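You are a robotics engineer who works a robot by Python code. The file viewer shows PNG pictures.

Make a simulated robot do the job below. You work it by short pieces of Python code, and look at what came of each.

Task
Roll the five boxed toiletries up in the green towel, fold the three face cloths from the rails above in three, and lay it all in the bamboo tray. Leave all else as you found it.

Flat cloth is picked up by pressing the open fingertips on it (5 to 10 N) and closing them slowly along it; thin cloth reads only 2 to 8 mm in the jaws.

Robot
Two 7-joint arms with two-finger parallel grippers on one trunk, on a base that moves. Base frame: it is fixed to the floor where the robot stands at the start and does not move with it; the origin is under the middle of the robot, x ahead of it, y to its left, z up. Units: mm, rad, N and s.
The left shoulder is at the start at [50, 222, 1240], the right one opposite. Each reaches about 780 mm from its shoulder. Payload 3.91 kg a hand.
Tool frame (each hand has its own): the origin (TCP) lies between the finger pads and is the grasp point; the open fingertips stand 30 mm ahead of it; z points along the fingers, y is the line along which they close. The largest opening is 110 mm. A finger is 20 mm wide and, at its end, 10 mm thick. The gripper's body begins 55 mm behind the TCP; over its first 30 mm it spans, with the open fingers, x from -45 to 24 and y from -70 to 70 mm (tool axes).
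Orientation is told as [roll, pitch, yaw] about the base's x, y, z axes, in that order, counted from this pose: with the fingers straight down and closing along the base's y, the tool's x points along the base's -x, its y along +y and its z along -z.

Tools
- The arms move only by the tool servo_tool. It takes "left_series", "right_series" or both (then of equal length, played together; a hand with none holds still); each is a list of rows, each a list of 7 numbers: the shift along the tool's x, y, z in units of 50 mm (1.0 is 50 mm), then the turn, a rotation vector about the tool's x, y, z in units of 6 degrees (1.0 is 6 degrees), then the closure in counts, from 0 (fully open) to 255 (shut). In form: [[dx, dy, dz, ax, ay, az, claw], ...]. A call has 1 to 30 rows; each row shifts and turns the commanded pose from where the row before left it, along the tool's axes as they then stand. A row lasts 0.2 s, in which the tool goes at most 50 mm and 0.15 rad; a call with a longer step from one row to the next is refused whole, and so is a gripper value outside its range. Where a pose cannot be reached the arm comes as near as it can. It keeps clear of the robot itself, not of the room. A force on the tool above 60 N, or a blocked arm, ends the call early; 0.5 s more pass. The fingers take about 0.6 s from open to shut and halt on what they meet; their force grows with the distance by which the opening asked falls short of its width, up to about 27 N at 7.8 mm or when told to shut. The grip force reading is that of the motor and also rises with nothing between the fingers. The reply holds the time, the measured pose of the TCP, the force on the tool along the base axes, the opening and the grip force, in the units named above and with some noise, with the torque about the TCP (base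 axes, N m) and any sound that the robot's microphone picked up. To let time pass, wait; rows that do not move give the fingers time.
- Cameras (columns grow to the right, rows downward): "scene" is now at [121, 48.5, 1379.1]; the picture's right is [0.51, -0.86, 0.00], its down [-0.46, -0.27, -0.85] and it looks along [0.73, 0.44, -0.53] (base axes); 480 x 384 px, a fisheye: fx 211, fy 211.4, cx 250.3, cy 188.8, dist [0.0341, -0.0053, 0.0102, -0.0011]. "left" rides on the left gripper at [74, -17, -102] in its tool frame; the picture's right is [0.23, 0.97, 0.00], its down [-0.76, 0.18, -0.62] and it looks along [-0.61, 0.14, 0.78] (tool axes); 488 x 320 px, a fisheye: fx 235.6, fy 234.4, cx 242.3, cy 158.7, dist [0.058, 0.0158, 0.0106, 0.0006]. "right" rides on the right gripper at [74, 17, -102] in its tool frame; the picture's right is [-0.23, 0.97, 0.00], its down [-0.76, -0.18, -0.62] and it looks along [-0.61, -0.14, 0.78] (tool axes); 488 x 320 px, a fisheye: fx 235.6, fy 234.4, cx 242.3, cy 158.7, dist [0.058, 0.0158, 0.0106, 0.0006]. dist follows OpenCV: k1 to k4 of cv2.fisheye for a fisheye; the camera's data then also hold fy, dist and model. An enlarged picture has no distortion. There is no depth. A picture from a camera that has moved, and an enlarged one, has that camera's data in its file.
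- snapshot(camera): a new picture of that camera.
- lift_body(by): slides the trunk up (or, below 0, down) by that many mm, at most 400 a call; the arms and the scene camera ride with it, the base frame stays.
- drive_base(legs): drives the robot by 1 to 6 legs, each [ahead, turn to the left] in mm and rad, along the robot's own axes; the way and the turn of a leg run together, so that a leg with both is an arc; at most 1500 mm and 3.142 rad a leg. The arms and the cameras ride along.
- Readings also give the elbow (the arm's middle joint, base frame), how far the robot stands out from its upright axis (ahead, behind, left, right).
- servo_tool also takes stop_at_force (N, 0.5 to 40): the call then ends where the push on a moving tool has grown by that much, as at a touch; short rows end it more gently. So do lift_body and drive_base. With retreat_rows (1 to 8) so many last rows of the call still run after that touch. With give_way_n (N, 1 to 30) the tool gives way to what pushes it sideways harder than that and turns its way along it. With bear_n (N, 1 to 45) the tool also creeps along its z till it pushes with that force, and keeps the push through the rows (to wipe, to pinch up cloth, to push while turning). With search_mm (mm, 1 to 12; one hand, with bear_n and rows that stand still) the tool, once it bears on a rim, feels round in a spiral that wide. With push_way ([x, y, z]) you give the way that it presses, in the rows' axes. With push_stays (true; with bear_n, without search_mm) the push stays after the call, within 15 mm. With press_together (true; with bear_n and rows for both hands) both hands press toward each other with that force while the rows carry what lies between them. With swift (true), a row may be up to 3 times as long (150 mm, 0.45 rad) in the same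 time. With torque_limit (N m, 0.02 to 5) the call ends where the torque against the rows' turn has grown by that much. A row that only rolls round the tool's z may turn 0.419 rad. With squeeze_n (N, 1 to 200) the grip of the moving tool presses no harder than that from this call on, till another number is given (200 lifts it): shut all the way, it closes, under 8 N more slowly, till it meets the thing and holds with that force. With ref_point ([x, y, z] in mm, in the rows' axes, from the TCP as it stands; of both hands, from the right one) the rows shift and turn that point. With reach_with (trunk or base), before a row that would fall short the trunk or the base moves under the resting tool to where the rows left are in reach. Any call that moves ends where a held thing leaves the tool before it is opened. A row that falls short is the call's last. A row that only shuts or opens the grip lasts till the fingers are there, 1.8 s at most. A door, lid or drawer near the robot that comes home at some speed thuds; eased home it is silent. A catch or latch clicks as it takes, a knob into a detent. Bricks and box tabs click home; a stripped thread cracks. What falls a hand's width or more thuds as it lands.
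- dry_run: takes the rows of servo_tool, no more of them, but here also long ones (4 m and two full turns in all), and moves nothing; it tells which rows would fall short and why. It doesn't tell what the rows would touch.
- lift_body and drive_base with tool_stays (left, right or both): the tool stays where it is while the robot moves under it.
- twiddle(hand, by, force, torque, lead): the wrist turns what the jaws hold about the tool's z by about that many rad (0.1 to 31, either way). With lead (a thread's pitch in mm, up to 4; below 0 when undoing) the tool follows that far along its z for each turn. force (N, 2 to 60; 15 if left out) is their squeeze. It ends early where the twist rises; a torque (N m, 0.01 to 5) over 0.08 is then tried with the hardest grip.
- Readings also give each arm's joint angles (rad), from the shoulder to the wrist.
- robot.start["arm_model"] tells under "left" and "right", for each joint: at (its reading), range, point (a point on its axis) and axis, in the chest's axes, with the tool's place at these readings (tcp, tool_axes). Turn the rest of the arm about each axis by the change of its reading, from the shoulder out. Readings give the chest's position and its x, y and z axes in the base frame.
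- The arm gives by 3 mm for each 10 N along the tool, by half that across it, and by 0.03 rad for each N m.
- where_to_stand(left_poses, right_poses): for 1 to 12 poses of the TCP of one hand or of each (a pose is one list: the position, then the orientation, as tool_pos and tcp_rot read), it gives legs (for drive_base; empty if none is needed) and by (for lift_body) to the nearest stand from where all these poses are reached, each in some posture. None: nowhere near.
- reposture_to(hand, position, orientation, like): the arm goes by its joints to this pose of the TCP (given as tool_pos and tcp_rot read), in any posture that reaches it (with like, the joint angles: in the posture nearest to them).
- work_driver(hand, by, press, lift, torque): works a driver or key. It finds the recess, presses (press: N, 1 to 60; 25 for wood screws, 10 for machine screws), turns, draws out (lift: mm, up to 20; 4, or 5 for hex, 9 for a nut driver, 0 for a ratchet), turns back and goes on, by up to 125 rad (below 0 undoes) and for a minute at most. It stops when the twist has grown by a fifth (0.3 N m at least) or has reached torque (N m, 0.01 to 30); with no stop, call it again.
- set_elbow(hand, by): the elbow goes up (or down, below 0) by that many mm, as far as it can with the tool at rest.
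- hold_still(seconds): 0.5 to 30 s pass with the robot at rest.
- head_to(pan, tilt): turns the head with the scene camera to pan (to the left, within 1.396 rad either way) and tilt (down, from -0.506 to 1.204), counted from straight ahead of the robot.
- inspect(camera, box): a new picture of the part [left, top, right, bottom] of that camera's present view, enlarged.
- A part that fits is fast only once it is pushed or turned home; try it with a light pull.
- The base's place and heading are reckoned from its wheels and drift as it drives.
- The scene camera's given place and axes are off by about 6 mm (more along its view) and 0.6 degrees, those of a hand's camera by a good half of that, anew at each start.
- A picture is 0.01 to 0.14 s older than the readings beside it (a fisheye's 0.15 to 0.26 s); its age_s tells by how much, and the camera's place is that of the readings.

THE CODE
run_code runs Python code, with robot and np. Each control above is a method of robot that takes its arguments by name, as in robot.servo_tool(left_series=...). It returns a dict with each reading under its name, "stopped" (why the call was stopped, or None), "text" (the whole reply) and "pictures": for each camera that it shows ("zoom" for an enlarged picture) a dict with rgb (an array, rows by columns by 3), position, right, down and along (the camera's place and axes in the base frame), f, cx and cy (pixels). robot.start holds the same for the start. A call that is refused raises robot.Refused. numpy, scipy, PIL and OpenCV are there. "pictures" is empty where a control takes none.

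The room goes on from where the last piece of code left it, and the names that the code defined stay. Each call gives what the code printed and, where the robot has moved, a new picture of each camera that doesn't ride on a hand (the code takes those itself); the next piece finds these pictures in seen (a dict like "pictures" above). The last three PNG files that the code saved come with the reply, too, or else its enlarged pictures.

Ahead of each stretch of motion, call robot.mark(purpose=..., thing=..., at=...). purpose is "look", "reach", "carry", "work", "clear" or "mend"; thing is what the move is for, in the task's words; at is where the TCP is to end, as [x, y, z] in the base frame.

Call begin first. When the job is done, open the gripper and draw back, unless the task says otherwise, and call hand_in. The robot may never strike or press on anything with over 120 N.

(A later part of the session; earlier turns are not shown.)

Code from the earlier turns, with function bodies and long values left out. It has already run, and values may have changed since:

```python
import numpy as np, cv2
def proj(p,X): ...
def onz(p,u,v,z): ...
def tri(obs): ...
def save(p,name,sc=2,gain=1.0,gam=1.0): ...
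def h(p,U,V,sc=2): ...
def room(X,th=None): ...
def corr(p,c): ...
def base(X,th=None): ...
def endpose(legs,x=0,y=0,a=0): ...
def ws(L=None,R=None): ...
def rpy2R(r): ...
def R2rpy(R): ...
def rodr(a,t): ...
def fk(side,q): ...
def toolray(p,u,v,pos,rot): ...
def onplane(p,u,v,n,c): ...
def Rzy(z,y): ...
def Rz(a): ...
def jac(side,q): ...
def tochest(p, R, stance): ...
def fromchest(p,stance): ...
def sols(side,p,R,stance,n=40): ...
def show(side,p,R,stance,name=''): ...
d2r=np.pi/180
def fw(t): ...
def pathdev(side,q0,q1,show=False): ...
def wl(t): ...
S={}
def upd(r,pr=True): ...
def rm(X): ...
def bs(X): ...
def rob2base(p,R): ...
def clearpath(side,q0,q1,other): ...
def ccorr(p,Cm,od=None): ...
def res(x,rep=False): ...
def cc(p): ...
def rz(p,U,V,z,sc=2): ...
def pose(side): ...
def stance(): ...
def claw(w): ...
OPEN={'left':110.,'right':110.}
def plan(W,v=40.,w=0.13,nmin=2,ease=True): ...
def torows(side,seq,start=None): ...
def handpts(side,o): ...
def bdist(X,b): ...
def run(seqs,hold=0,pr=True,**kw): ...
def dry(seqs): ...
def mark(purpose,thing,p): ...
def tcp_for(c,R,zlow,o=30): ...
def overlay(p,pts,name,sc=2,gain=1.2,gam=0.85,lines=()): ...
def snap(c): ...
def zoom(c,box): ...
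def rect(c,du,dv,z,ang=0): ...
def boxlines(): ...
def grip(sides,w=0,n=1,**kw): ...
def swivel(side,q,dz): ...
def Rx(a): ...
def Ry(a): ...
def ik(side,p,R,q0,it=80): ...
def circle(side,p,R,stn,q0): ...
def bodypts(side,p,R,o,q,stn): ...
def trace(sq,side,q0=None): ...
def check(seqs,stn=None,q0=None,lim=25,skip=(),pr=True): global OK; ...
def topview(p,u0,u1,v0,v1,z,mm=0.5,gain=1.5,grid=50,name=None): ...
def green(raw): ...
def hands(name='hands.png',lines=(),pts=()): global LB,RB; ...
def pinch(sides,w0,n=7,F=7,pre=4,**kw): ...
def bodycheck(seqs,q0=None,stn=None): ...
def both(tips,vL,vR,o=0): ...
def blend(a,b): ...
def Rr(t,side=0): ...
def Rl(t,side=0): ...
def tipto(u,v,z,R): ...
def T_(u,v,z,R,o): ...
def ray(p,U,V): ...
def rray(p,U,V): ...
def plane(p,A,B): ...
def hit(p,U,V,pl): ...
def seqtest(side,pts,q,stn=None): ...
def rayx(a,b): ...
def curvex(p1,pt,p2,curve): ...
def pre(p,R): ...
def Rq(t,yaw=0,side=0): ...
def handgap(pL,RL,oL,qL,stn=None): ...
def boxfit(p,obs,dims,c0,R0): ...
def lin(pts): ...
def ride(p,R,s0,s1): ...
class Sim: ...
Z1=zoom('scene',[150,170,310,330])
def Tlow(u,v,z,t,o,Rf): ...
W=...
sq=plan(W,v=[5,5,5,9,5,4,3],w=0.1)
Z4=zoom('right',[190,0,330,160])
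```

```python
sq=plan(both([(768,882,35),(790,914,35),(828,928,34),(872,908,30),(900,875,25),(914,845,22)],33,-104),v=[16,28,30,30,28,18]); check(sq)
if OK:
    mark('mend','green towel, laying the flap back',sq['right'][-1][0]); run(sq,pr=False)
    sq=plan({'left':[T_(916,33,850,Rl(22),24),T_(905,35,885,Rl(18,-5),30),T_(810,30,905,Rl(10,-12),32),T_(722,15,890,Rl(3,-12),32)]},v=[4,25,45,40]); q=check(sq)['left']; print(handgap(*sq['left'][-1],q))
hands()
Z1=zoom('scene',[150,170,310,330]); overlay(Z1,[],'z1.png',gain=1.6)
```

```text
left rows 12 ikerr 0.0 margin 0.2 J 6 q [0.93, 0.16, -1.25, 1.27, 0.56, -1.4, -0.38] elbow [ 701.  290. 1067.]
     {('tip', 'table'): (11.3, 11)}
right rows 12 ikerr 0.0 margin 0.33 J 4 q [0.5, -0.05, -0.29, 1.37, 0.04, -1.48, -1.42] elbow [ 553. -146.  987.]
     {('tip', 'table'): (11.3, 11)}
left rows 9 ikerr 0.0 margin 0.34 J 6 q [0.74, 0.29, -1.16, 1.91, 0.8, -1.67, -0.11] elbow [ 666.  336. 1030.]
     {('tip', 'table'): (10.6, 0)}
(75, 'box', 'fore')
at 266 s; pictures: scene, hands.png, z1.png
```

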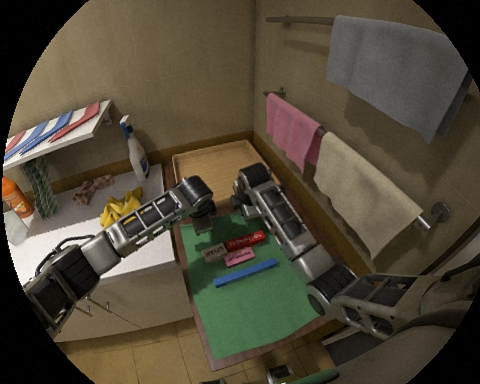

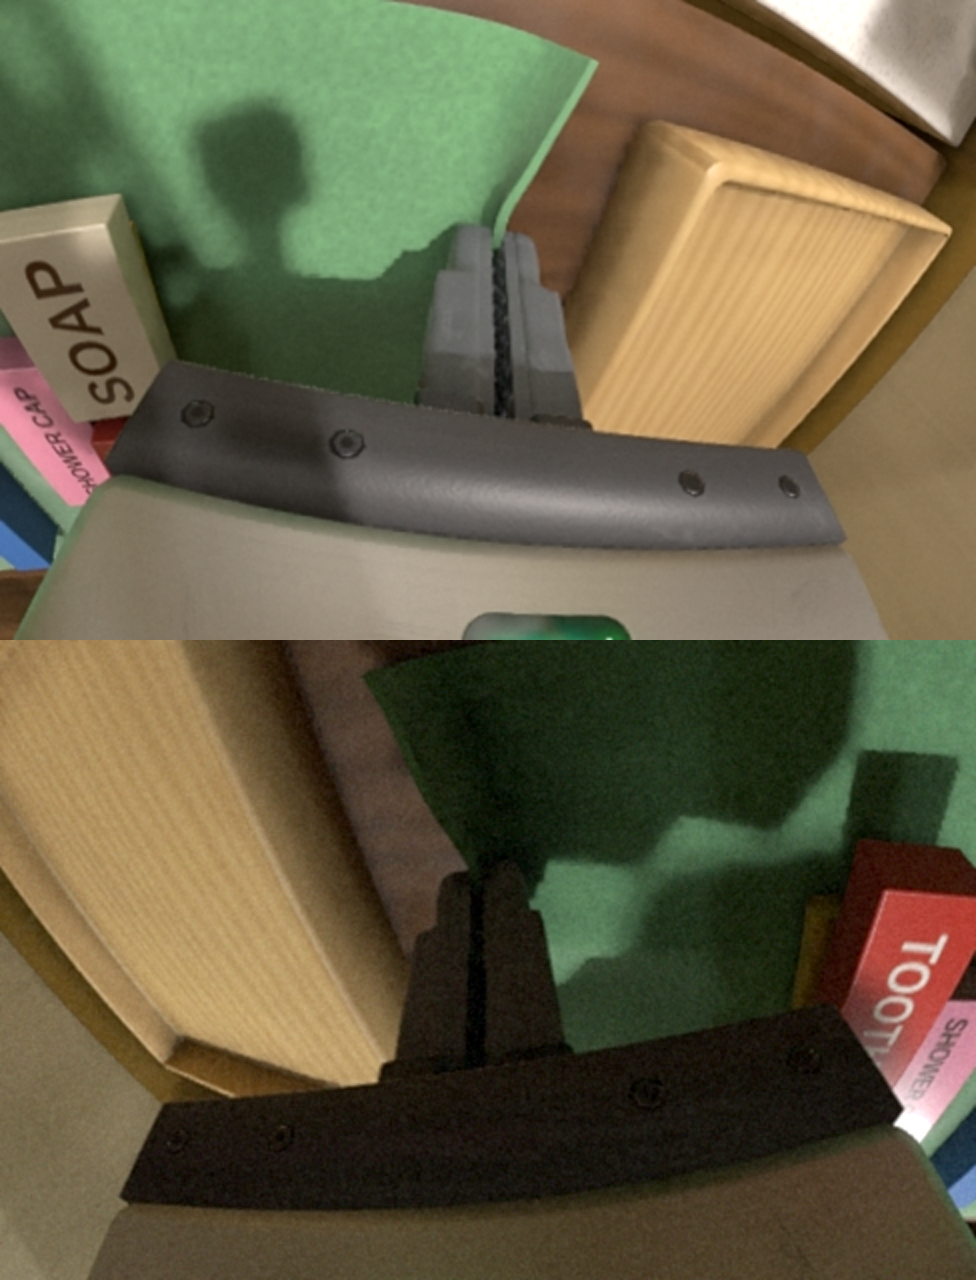

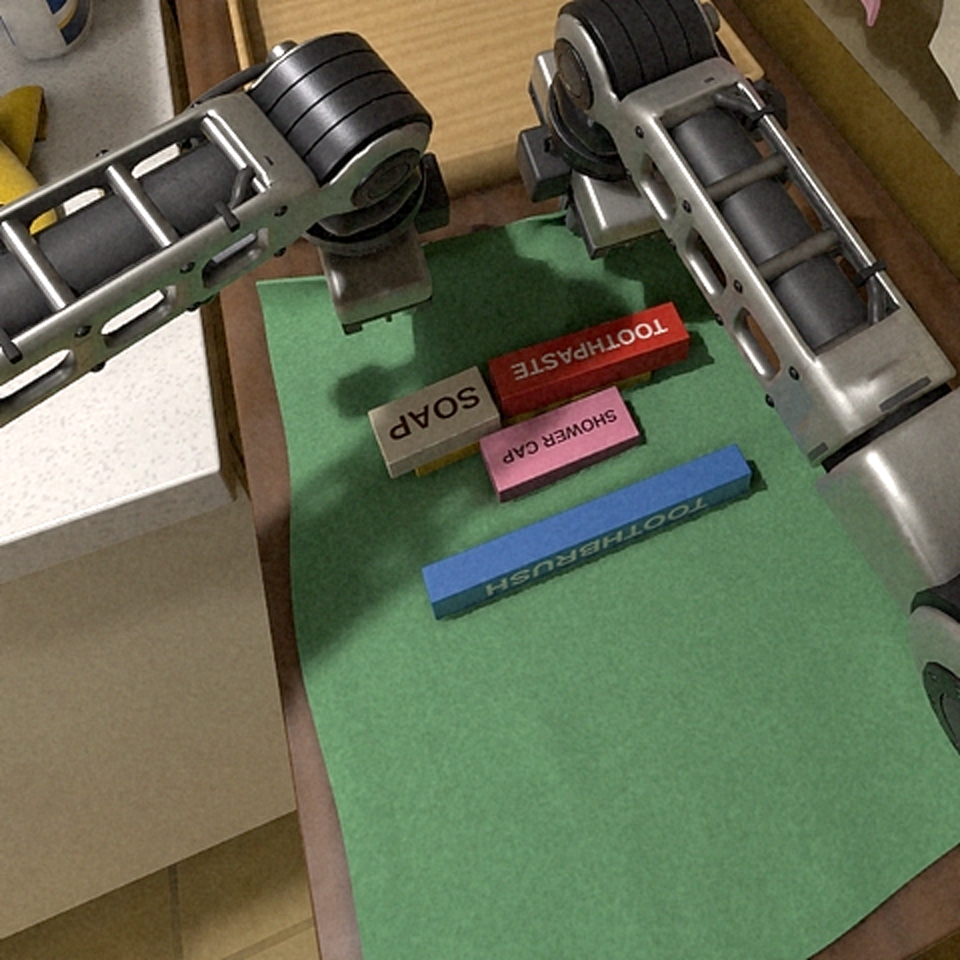

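```python
print('soap',[rz(Z1,U,V,860) for U,V in [(368,411),(386,463),(478,367),(499,418)]])
print('paste',[rz(Z1,U,V,863) for U,V in [(490,359),(498,396),(672,303),(688,335)]])
print('cap',[rz(Z1,U,V,847) for U,V in [(480,439),(498,491),(617,387),(640,433)]])
print('brush',[rz(Z1,U,V,854) for U,V in [(422,568),(432,601),(737,444),(749,472)]])
if OK:
    mark('reach','toothbrush box',tipto(715,10,847,Rl(0))); run(sq,pr=False)
LB=snap('left'); overlay(LB,[],'l.png',gain=1.3)
```

```text
soap [array([812.75,  55.92, 860.  ]), array([780.05,  53.64, 860.  ]), array([816.87,  -6.27, 860.  ]), array([782.81,  -7.76, 860.  ])]
paste [array([817.37, -13.57, 863.  ]), array([793.74, -10.83, 863.  ]), array([ 814.12, -122.85,  863.  ]), array([ 790.79, -122.19,  863.  ])]
cap [array([782.18,   4.03, 847.  ]), array([750.79,   3.74, 847.  ]), array([783.97, -76.14, 847.  ]), array([753.43, -77.1 , 847.  ])]
brush [array([724.03,  49.73, 854.  ]), array([707.35,  49.17, 854.  ]), array([ 725.04, -120.52,  854.  ]), array([ 708.78, -119.15,  854.  ])]
at 269 s; pictures: scene, l.png
```

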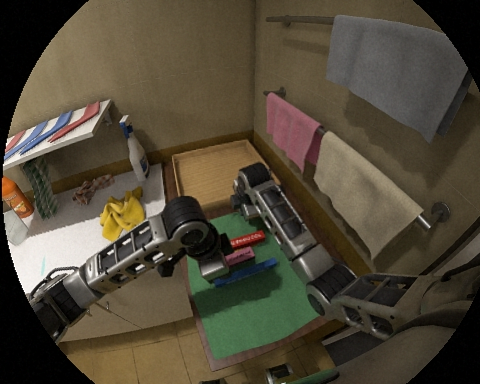

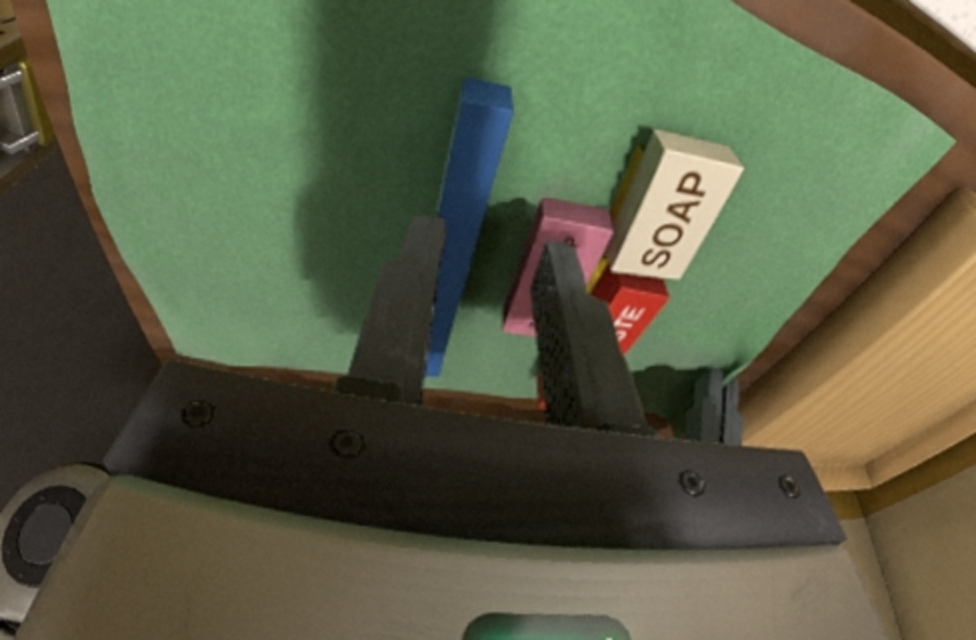

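```python
print('brush L',[rz(LB,U,V,854) for U,V in [(460,100),(512,108)]],'soap',[rz(LB,U,V,860) for U,V in [(664,146),(612,271)]],'corner',rz(LB,954,141,833))
Rg=Rl(0,-6)
sq=plan({'left':[T_(716.5,11,865,Rg,30),T_(716,10,847.5,Rg,30)]},v=[16,10]); check(sq)
if OK:
    run(sq,pr=False); grip(['left'],0,squeeze_n=15); print(S['left_opening'],S['left_gripper_force'],room(S['left_wrist_force']))
    if 12<S['left_opening']<19:
        sq=plan({'left':[T_(718,10,867,Rg,0),T_(748,9,872,Rg,0),T_(767,9,869,Rg,0)]},v=[14,20,14],w=0.1); check(sq)
        if OK:
            mark('carry','toothbrush box',tipto(771,9,862,Rg)); run(sq,pr=False); print(room(S['left_wrist_force']),pose('left')[0]-sq['left'][-1][0])
LB=snap('left'); overlay(LB,[],'l.png',gain=1.3)
Z1=zoom('scene',[170,200,290,320]); overlay(Z1,[],'z1.png',gain=1.6)
```

```text
brush L [array([704.33,  47.33, 854.  ]), array([721.92,  48.38, 854.  ])] soap [array([776.11,  51.83, 860.  ]), array([783.13, -10.88, 860.  ])] corner [935.27  97.91 833.  ]
left rows 5 ikerr 0.0 margin 0.31 J 6 q [0.74, 0.22, -1.23, 1.74, 0.79, -1.66, -0.13] elbow [ 665.  314. 1025.]
     {('tip', 'table'): (16.5, 4)}
17.0 15.9 [0.32 1.76 2.  ]
left rows 6 ikerr 0.0 margin 0.3 J 6 q [0.83, 0.2, -1.17, 1.61, 0.87, -1.66, -0.24] elbow [ 684.  305. 1045.]
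     {('tip', 'table'): (24.0, 0)}
[-1.24  2.18  0.1 ] [-0.39 -0.59  0.26]
at 273 s; pictures: scene, l.png, z1.png
```

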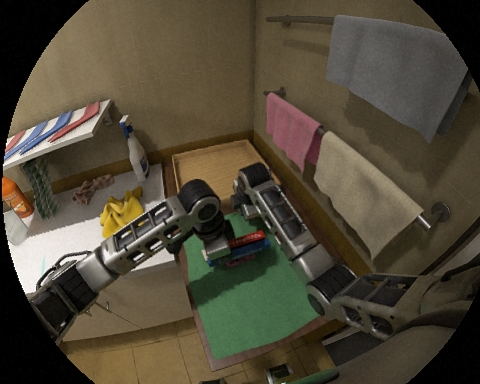

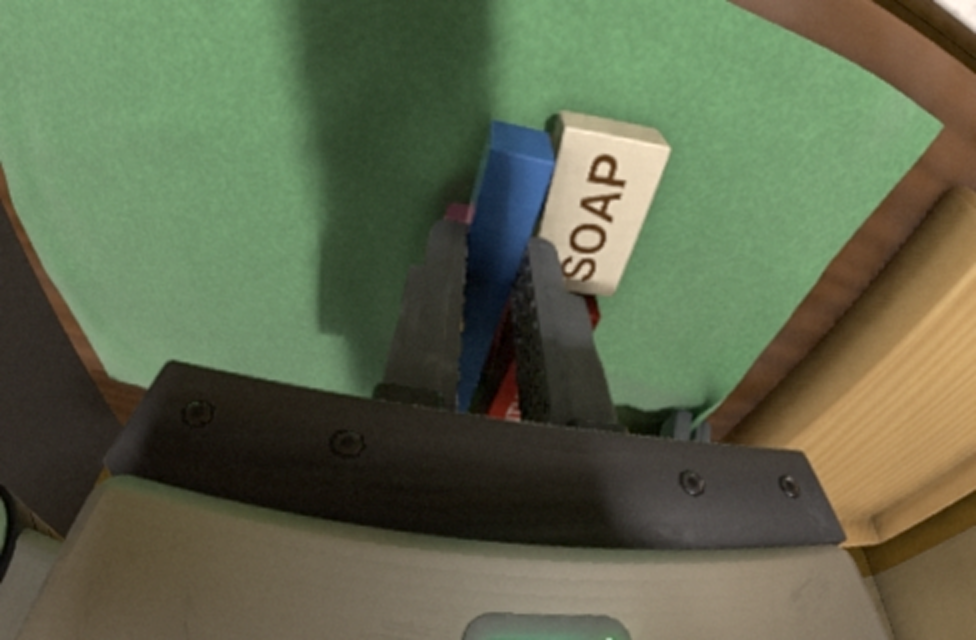

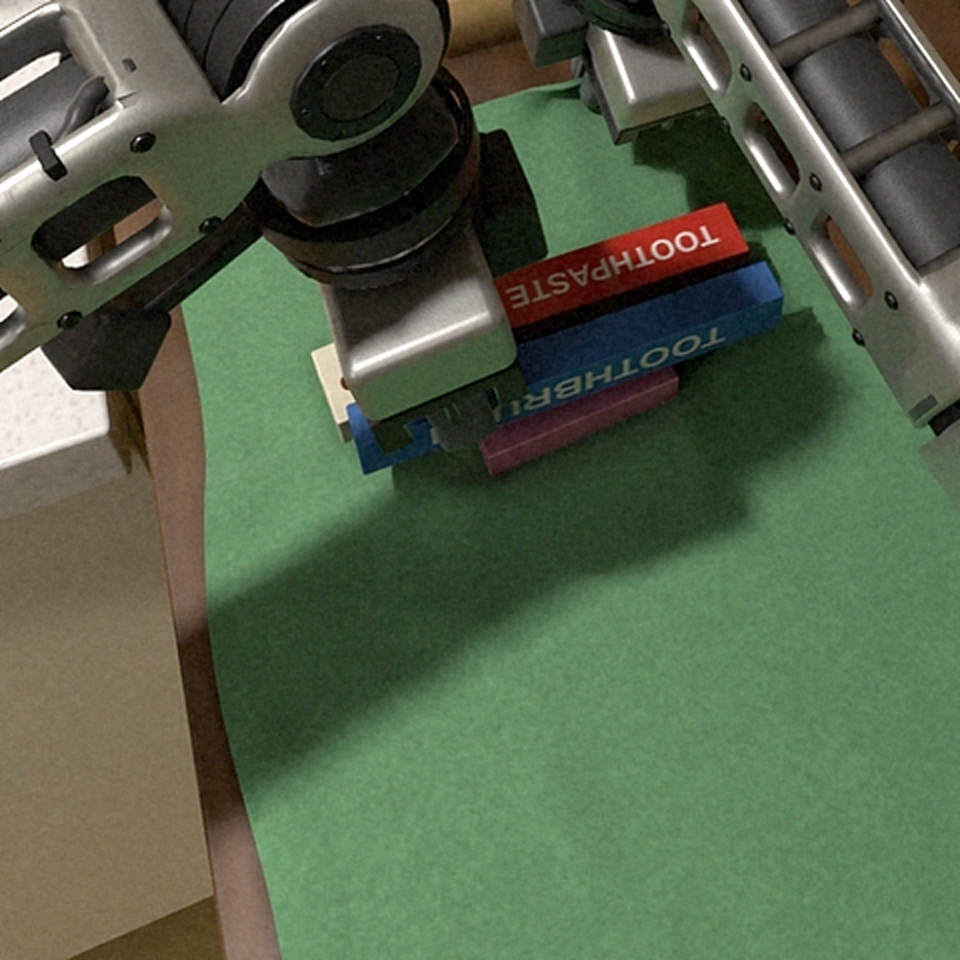

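```python
print('edge',[rz(LB,U,V,833) for U,V in [(941,128),(880,200),(830,265),(770,355)]])
Rp=Rz(2.5*d2r)@Rg
sq=plan({'left':[T_(768,9,862,Rp,0)]},v=4); check(sq)
if OK:
    run(sq,pr=False); print(room(S['left_wrist_force']),pose('left')[0]-sq['left'][-1][0])
    grip(['left'],25,squeeze_n=200)
    sq=plan({'left':[T_(768,10,884,Rp,26),T_(850,30,892,Rl(0,-2),26),T_(910,44,862,Rl(0),26)]},v=[16,40,30]); check(sq)
    if OK:
        mark('reach','green towel, far edge',tipto(912,44,835,Rl(0))); run(sq,pr=False)
LB=snap('left'); overlay(LB,[],'l.png',gain=1.3)
Z1=zoom('scene',[170,190,290,310]); overlay(Z1,[],'z1.png',gain=1.6)
```

```text
edge [array([937.39,  97.54, 833.  ]), array([931.83,  57.86, 833.  ]), array([931.14,  19.1 , 833.  ]), array([940.31, -45.09, 833.  ])]
left rows 4 ikerr 0.0001 margin 0.34 J 6 q [0.82, 0.2, -1.17, 1.6, 0.85, -1.65, -0.21] elbow [ 681.  305. 1041.]
     {}
[-1.7  1.9  3. ] [-0.65  0.21  0.46]
left rows 8 ikerr 0.0 margin 0.29 J 6 q [1.06, 0.06, -1.13, 0.93, 0.93, -1.55, -0.67] elbow [ 718.  259. 1099.]
     {}
at 277 s; pictures: scene, l.png, z1.png
```

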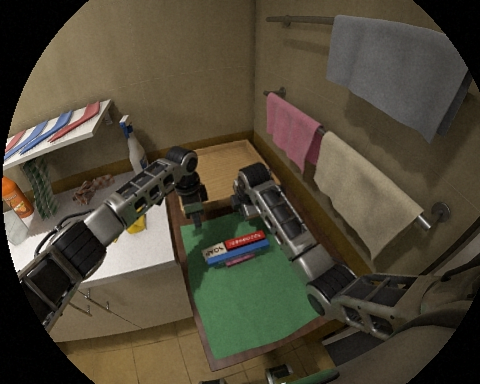

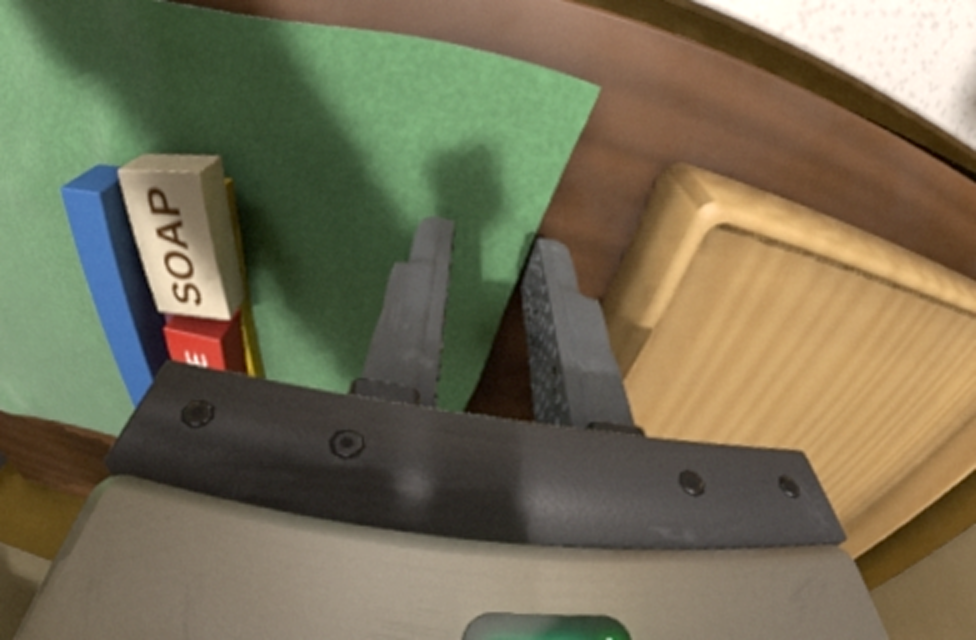

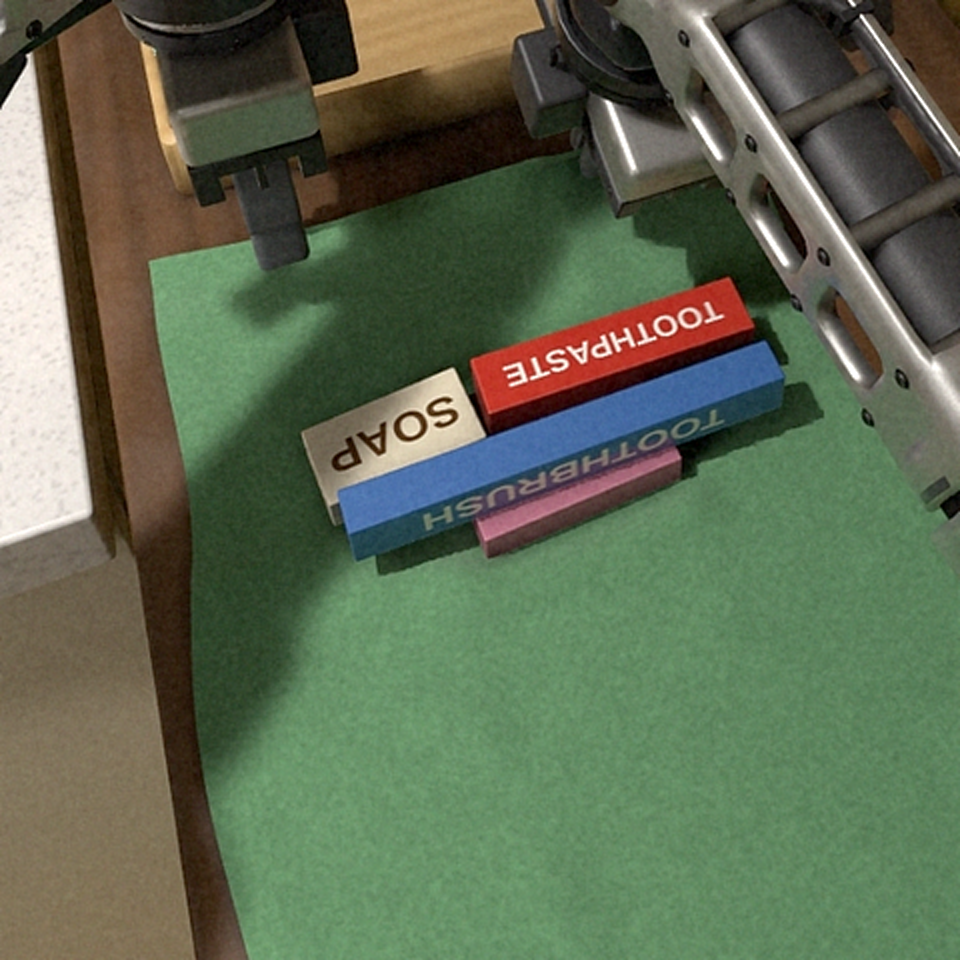

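```python
E=[rz(LB,U,V,833) for U,V in [(600,88),(560,178),(535,235),(510,300)]]; print(E)
ue=np.interp(44,[e[1] for e in E][::-1],[e[0] for e in E][::-1]); print(ue)
def pinch2(sides,w0,dirs,n=6,F=6,pre=2,frac=0.5,**kw):
    """close while shifting the hand by frac*w0 along dirs (room frame)"""
    rows={}
    for s_ in sides:
        R=pose(s_)[1]; d=R.T@np.array(dirs[s_],float)*frac*(w0-3)/n/50
        rows[s_+'_series']=[[0,0,0,0,0,0,claw(w0)]]*pre+[[d[0],d[1],0,0,0,0,claw(w)] for w in np.linspace(w0,0,n+1)[1:]]+[[0,0,0,0,0,0,255]]*2
    r=robot.servo_tool(**rows,bear_n=F,**kw)
    for s_ in sides: OPEN[s_]=0
    return upd(r)
sq=plan({'left':[T_(ue-5-13,44,835,Rl(0),26)]},v=12); check(sq)
if OK:
    run(sq,pr=False); mark('work','green towel, pinching the far edge',tipto(ue-28,44,833,Rl(0)))
    pinch2(['left'],26,{'left':(-1,0,0)},n=5,frac=0.45)
hands()
```

```text
[array([935.78,  97.7 , 833.  ]), array([931.99,  62.71, 833.  ]), array([929.47,  37.86, 833.  ]), array([927.68,   5.59, 833.  ])]
930.0923731261969
left rows 4 ikerr 0.0 margin 0.43 J 2 q [1.03, 0.03, -1.13, 0.83, 0.9, -1.48, -0.71] elbow [ 713.  250. 1092.]
     {('tip', 'table'): (5.0, 3)}
t=280.3 stopped=None base=[250.3, 290.4, 0.499] chest z=1238.4
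left: p=[903.58  43.25 861.6 ] z=[0.01, -0.01, -1.0] y=[1.0, 0.0, 0.01] F=[3.38 0.34 5.9 ] open=4.3 gf=3.8 elbow=[ 710.  258. 1085.]
     q=[1.0, 0.05, -1.13, 0.9, 0.88, -1.48, -0.68]
right: p=[ 902.19 -103.53  872.9 ] z=[0.38, 0.0, -0.93] y=[-0.93, 0.0, -0.38] F=[-0.96 -0.78 -1.4 ] open=2.2 gf=26.8 elbow=[ 552. -145.  986.]
     q=[0.49, -0.05, -0.28, 1.37, 0.04, -1.48, -1.42]
  | left joints allow a turn about the tool's z of: [2.443, -4.014] | stops so far: 1
at 280 s; pictures: scene, hands.png
```

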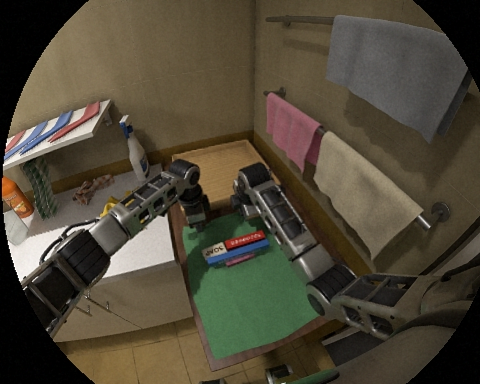

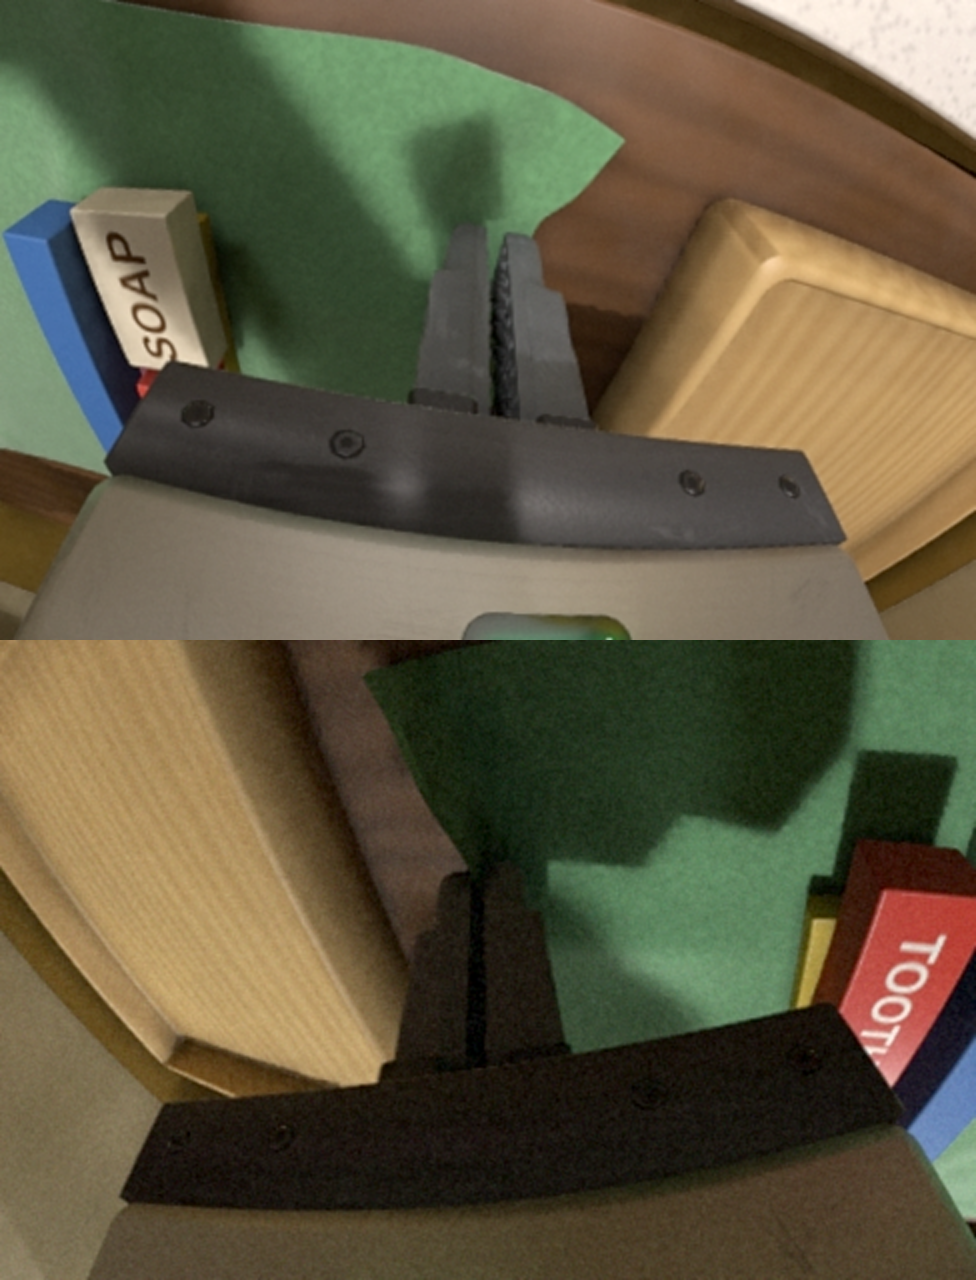

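```python
W={'left':[T_(u,43,z,Rl(t),0) for u,z,t in [(899,850,10),(875,893,27),(842,913,36),(812,917,40),(786,905,42),(772,890,42)]],
   'right':[T_(u,-104,z,Rr(t),0) for u,z,t in [(908,862,25),(882,902,32),(846,924,38),(808,927,40),(768,905,42),(751,868,42)]]}
sq=plan(W,v=[12,25,25,24,22,16],w=0.12); check(sq); bodycheck(sq)
if OK:
    mark('work','green towel, rolling the far edge over the boxes',sq['right'][-1][0]); run(sq)
hands()
Z1=zoom('scene',[150,190,310,350]); overlay(Z1,[],'z1.png',gain=1.6)
```

```text
left rows 14 ikerr 0.0001 margin 0.2 J 6 q [0.8, 0.27, -1.54, 1.97, 0.08, -1.8, 0.09] elbow [ 674.  327. 1036.]
     {('tip', 'table'): (5.0, 0)}
right rows 14 ikerr 0.0 margin 0.26 J 4 q [-0.24, 0.15, -0.35, 2.21, -0.12, -1.22, -1.32] elbow [ 336. -172.  947.]
     {('tip', 'table'): (14.8, 0)}
  torso left {}
  torso right {'elbow': (30, 5), 'fore': (26, 12)}
t=283.5 stopped=None base=[250.3, 290.4, 0.499] chest z=1239.1
left: p=[750.5   42.74 909.9 ] z=[0.66, 0.0, -0.75] y=[0.75, -0.0, 0.66] F=[ 0.52 -0.14  1.1 ] open=2.4 gf=26.6 elbow=[ 670.  327. 1032.]
     q=[0.78, 0.27, -1.52, 1.97, 0.08, -1.8, 0.07]
right: p=[ 731.69 -104.61  891.  ] z=[0.66, 0.0, -0.75] y=[-0.75, -0.0, -0.66] F=[1.1 1.3 1.5] open=2.4 gf=27.2 elbow=[ 338. -174.  948.]
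     q=[-0.23, 0.15, -0.35, 2.22, -0.11, -1.24, -1.32]
  | left joints allow a turn about the tool's z of: [4.189, -2.443] | right joints allow a turn about the tool's z of: [0.175, -3.665] | stops so far: 1
   err {'left': [-1.4, -0.3, -2.4], 'right': [0.8, -0.6, 0.7]}
at 284 s; pictures: scene, hands.png, z1.png
```

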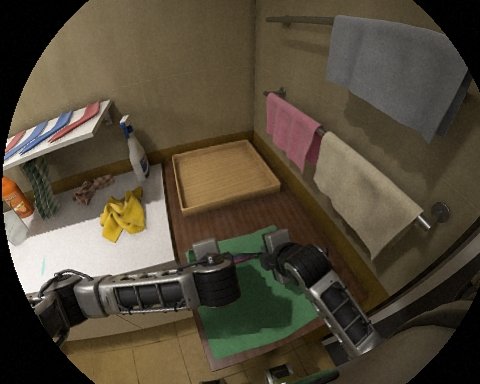

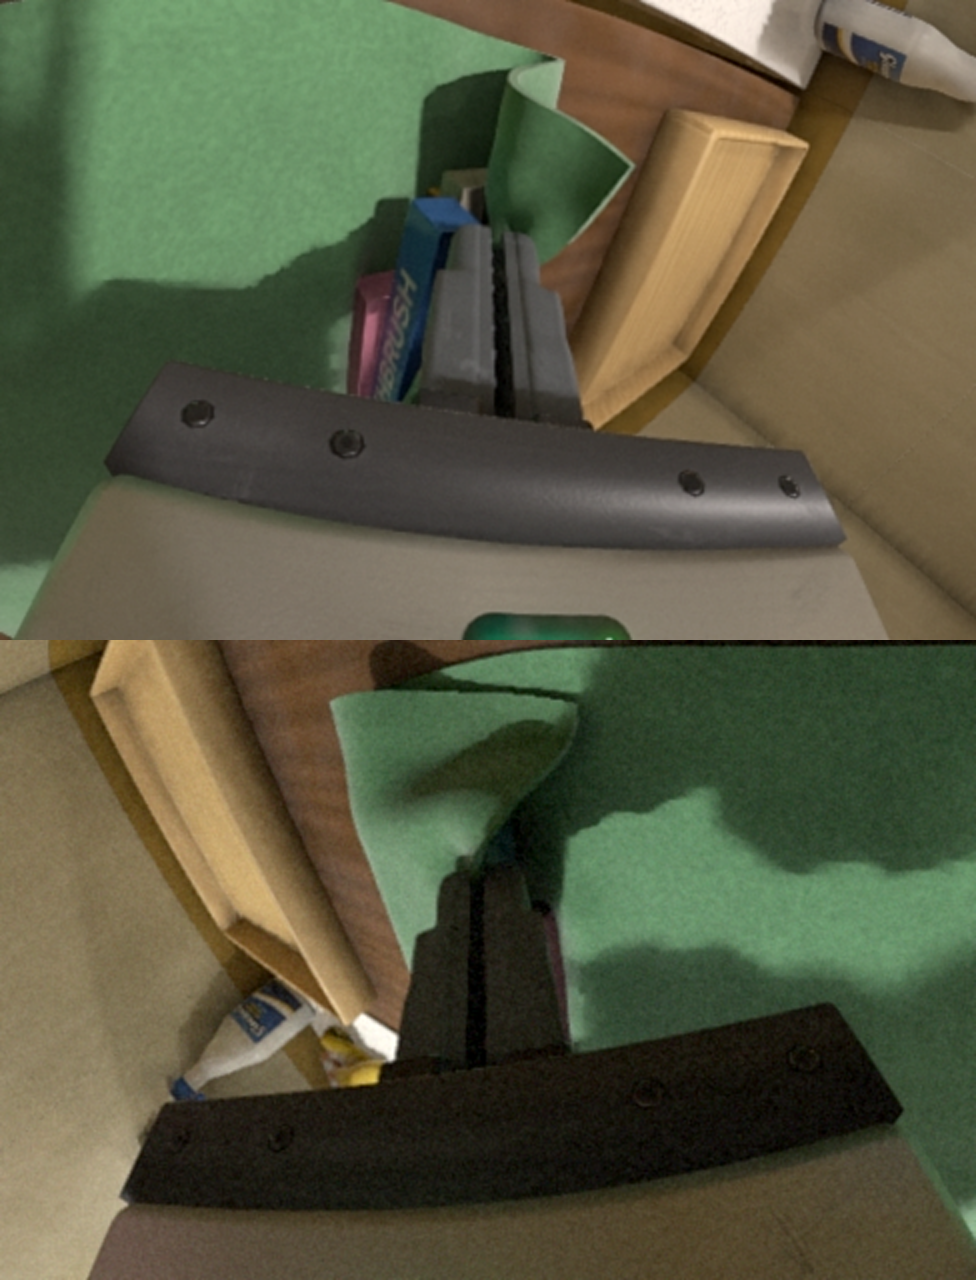

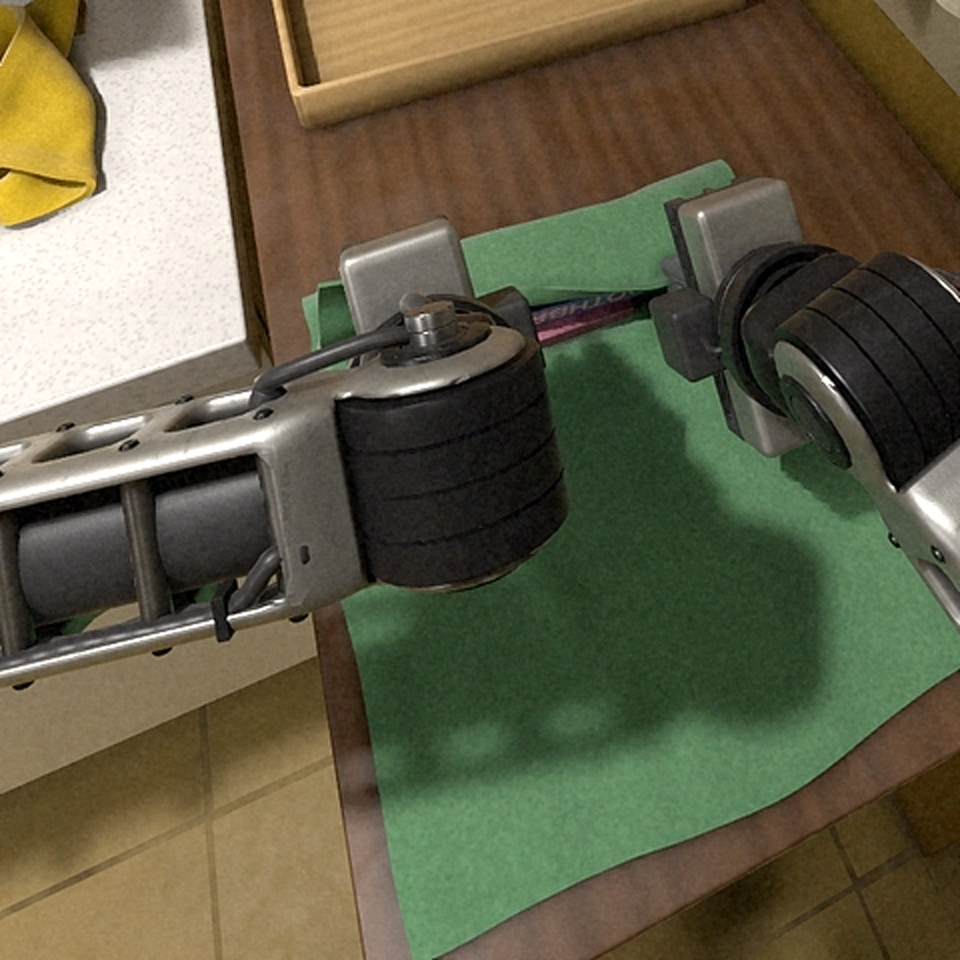

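```python
sq=plan({'left':[T_(771,43,890,Rl(42),13),T_(755,43,887,Rl(42),14),T_(740,43,876,Rl(43),14),T_(732,43,868,Rl(44),16)]},v=[1.2,9,10,8]); check(sq)
if OK:
    mark('clear','green towel',sq['left'][-1][0]); run(sq,pr=False)
hands()
Z1=zoom('scene',[150,190,310,350]); overlay(Z1,[],'z1.png',gain=1.6)
```

```text
left rows 9 ikerr 0.0001 margin 0.16 J 6 q [0.71, 0.24, -1.64, 1.99, -0.06, -1.85, 0.16] elbow [ 653.  322. 1016.]
     {}
at 286 s; pictures: scene, hands.png, z1.png
```

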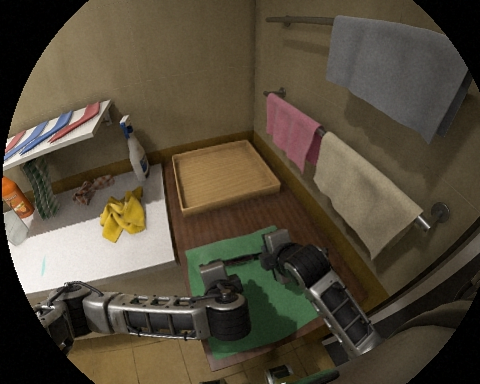

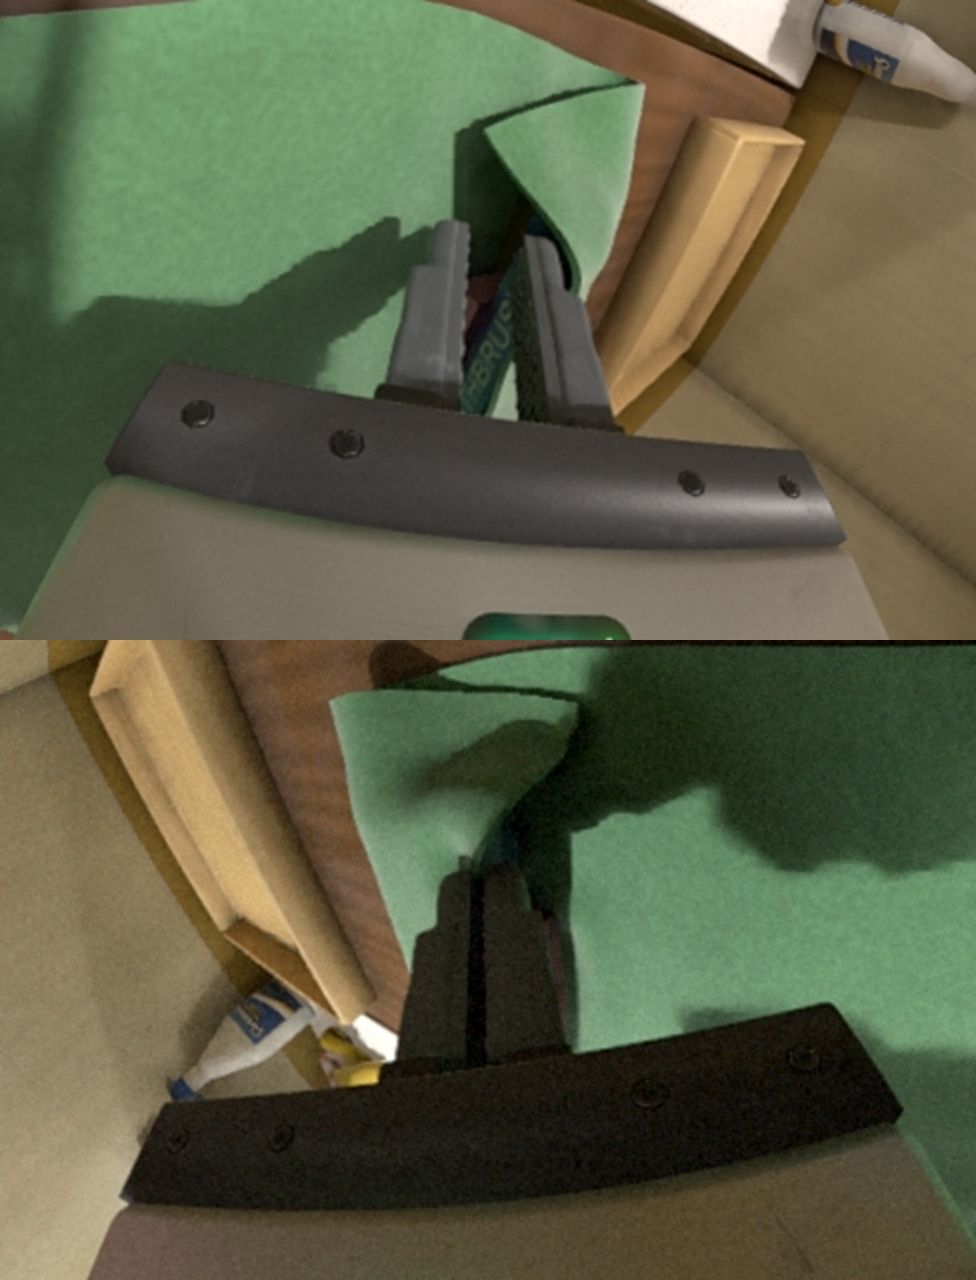

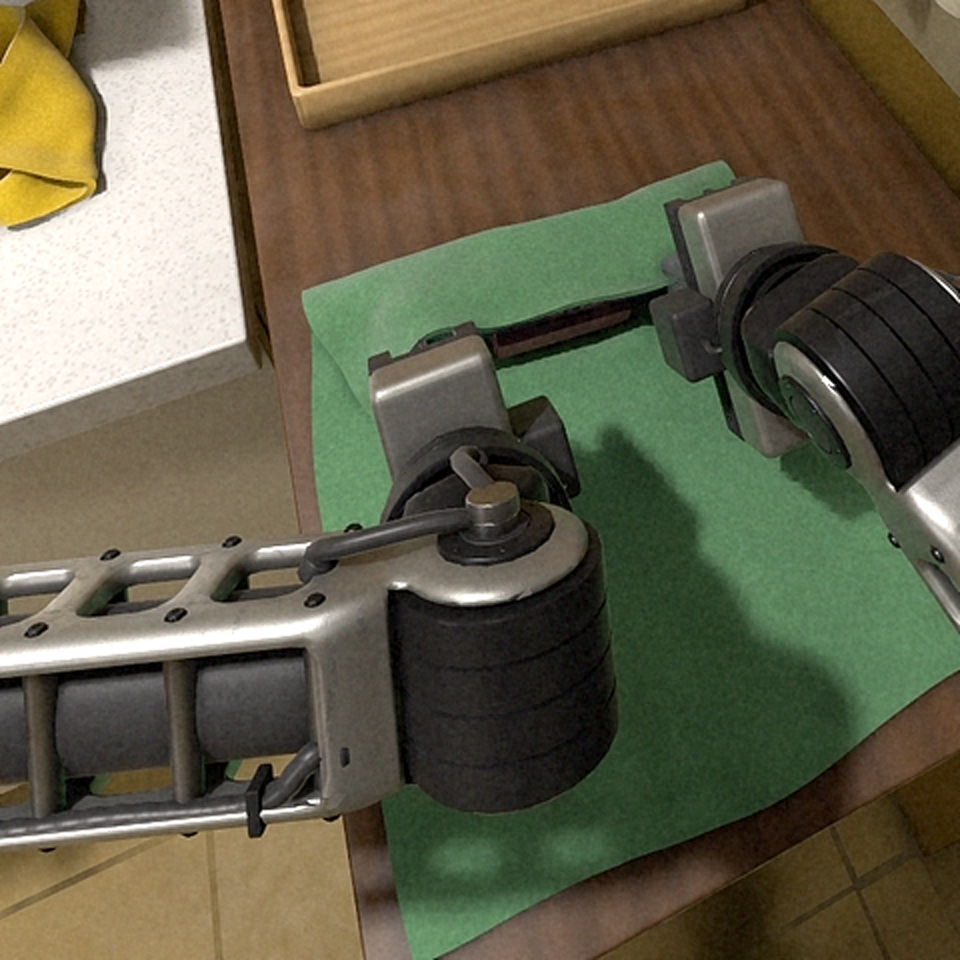

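```python
sq=plan({'right':[T_(749,-104,868,Rr(42),12),T_(736,-108,868,Rr(43),16)]},v=[1.2,8]); check(sq)
if OK:
    mark('clear','green towel',sq['right'][-1][0]); run(sq,pr=False)
    st=stance(); bk=168
    m=Sim().base((st[0]-bk*np.cos(st[2]),st[1]-bk*np.sin(st[2]),st[2],st[3])); print(m.P['left'][0],m.P['right'][0])
    m.go(both([(560,862,12,32),(558,835,0,32)],48,-118))
    m.go(both([(570,880,15),(610,960,30),(690,1015,38),(760,1028,40),(830,1000,42),(875,940,42),(882,880,42),(870,842,42)],48,-118))
hands()
```

```text
right rows 6 ikerr 0.0 margin 0.26 J 4 q [-0.31, 0.18, -0.35, 2.26, -0.13, -1.18, -1.31] elbow [ 316. -178.  954.]
     {}
[545.48  67.65 889.4 ] [549.11 -83.27 889.7 ]
left rows 7 ikerr 0.0 margin 0.18 J 6 q [0.71, 0.18, -1.21, 1.66, 0.74, -1.74, -0.18] elbow [ 493.  327. 1020.]
     {}
right rows 7 ikerr 0.0001 margin 0.1 J 6 q [0.28, 0.39, -0.51, 1.88, 0.5, -1.91, -1.1] elbow [ 306. -235.  976.]
     {}
left rows 24 ikerr 0.0 margin 0.1 J 6 q [1.05, -0.03, -1.41, 0.72, 0.37, -0.94, -0.31] elbow [ 543.  256. 1094.]
     {}
right rows 24 ikerr 0.0 margin 0.13 J 6 q [0.76, 0.1, -0.56, 0.87, 0.25, -0.81, -1.29] elbow [ 440. -168. 1036.]
     {('cam', 'cream'): (22.0, 7)}
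at 288 s; pictures: scene, hands.png
```

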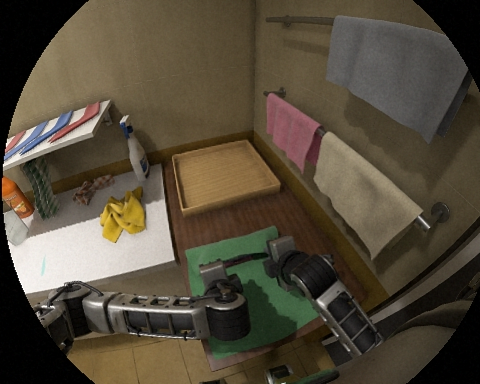

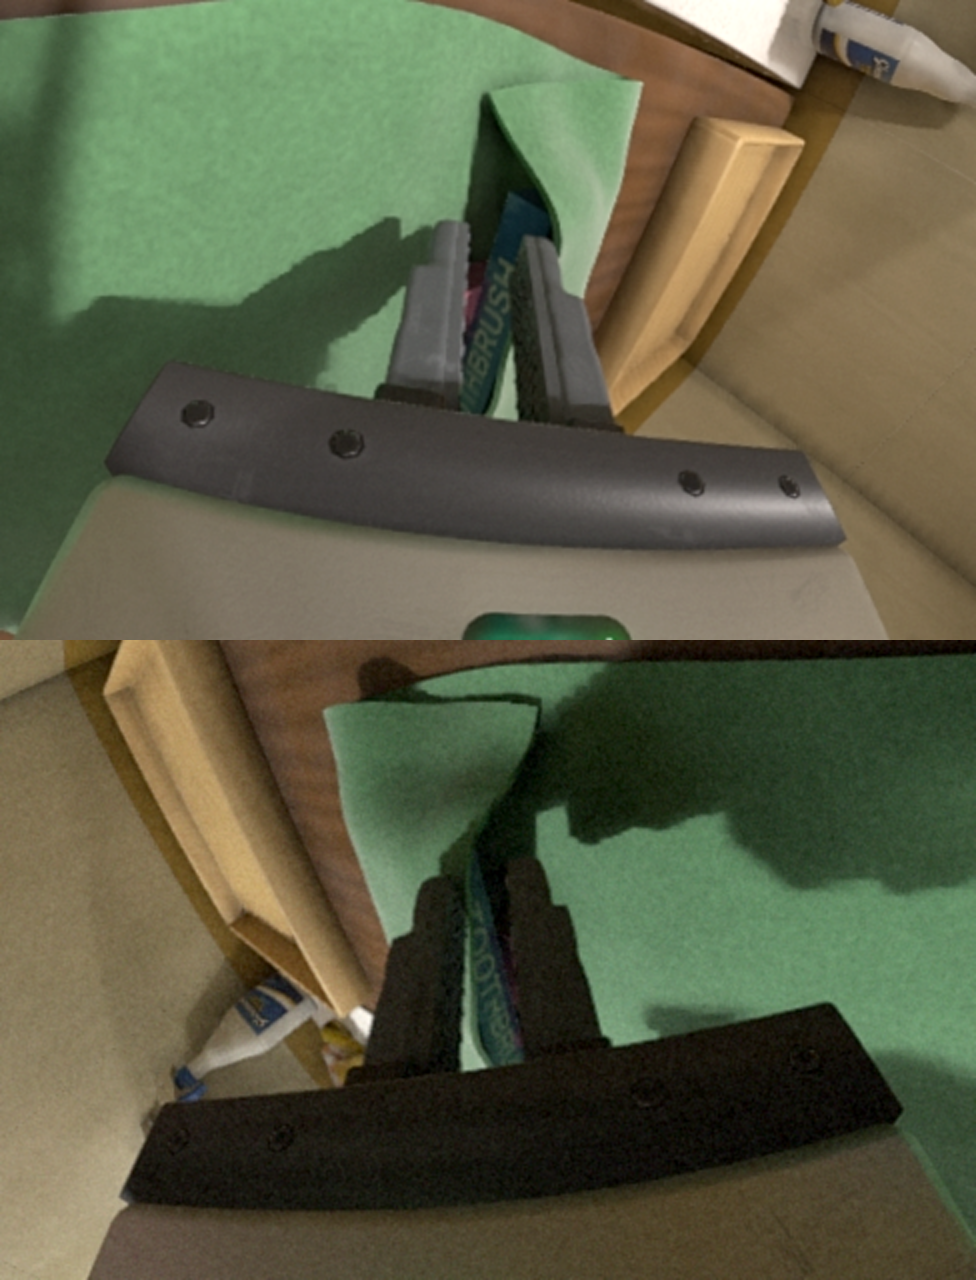

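```python
mark('reach','green towel, near edge',tipto(558,-118,835,Rr(0)))
upd(robot.drive_base(legs=[[-175,0]]),False); print(stance(),S['stopped'])
sq=plan(both([(557,860,4,30)],48,-118),v=25,w=0.14); check(sq); bodycheck(sq)
run(sq)
hands()
Z1=zoom('scene',[160,170,340,350]); topview(Z1,500,900,-220,160,833,name='top.png'); overlay(Z1,[],'z1.png',gain=1.6)
```

```text
(np.float64(206.54545342590762), np.float64(108.90351541197474), -0.139, np.float64(1239.5)) None
left rows 7 ikerr 0.0001 margin 0.18 J 6 q [0.74, 0.18, -1.22, 1.75, 0.7, -1.8, -0.13] elbow [ 495.  328. 1026.]
     {('tip', 'table'): (23.3, 2)}
right rows 7 ikerr 0.0001 margin 0.1 J 6 q [0.3, 0.45, -0.52, 1.98, 0.54, -1.91, -1.04] elbow [ 304. -250.  984.]
     {('tip', 'table'): (23.5, 2)}
  torso left {}
  torso right {'fore': (34, 0)}
t=291.6 stopped=None base=[97.8, 210.1, 0.498] chest z=1239.7
left: p=[555.7   48.24 890.3 ] z=[0.07, 0.0, -1.0] y=[1.0, 0.0, 0.07] F=[-1.2  0.4  0.8] open=30.0 gf=0.0 elbow=[ 494.  327. 1024.]
     q=[0.73, 0.18, -1.2, 1.74, 0.7, -1.8, -0.14]
right: p=[ 554.98 -118.16  890.1 ] z=[0.07, -0.0, -1.0] y=[-1.0, -0.0, -0.07] F=[ 1.3  1.4 -0.5] open=28.6 gf=0.1 elbow=[ 292. -199.  961.]
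     q=[0.21, 0.26, -0.36, 1.97, 0.33, -2.0, -1.25]
  | left joints allow a turn about the tool's z of: [3.142, -2.269] | right joints allow a turn about the tool's z of: [4.189, -2.269] | stops so far: 1
   err {'left': [0.8, 0.2, 0.4], 'right': [0.1, -0.2, 0.2]}
at 292 s; pictures: scene, hands.png, top.png, z1.png
```

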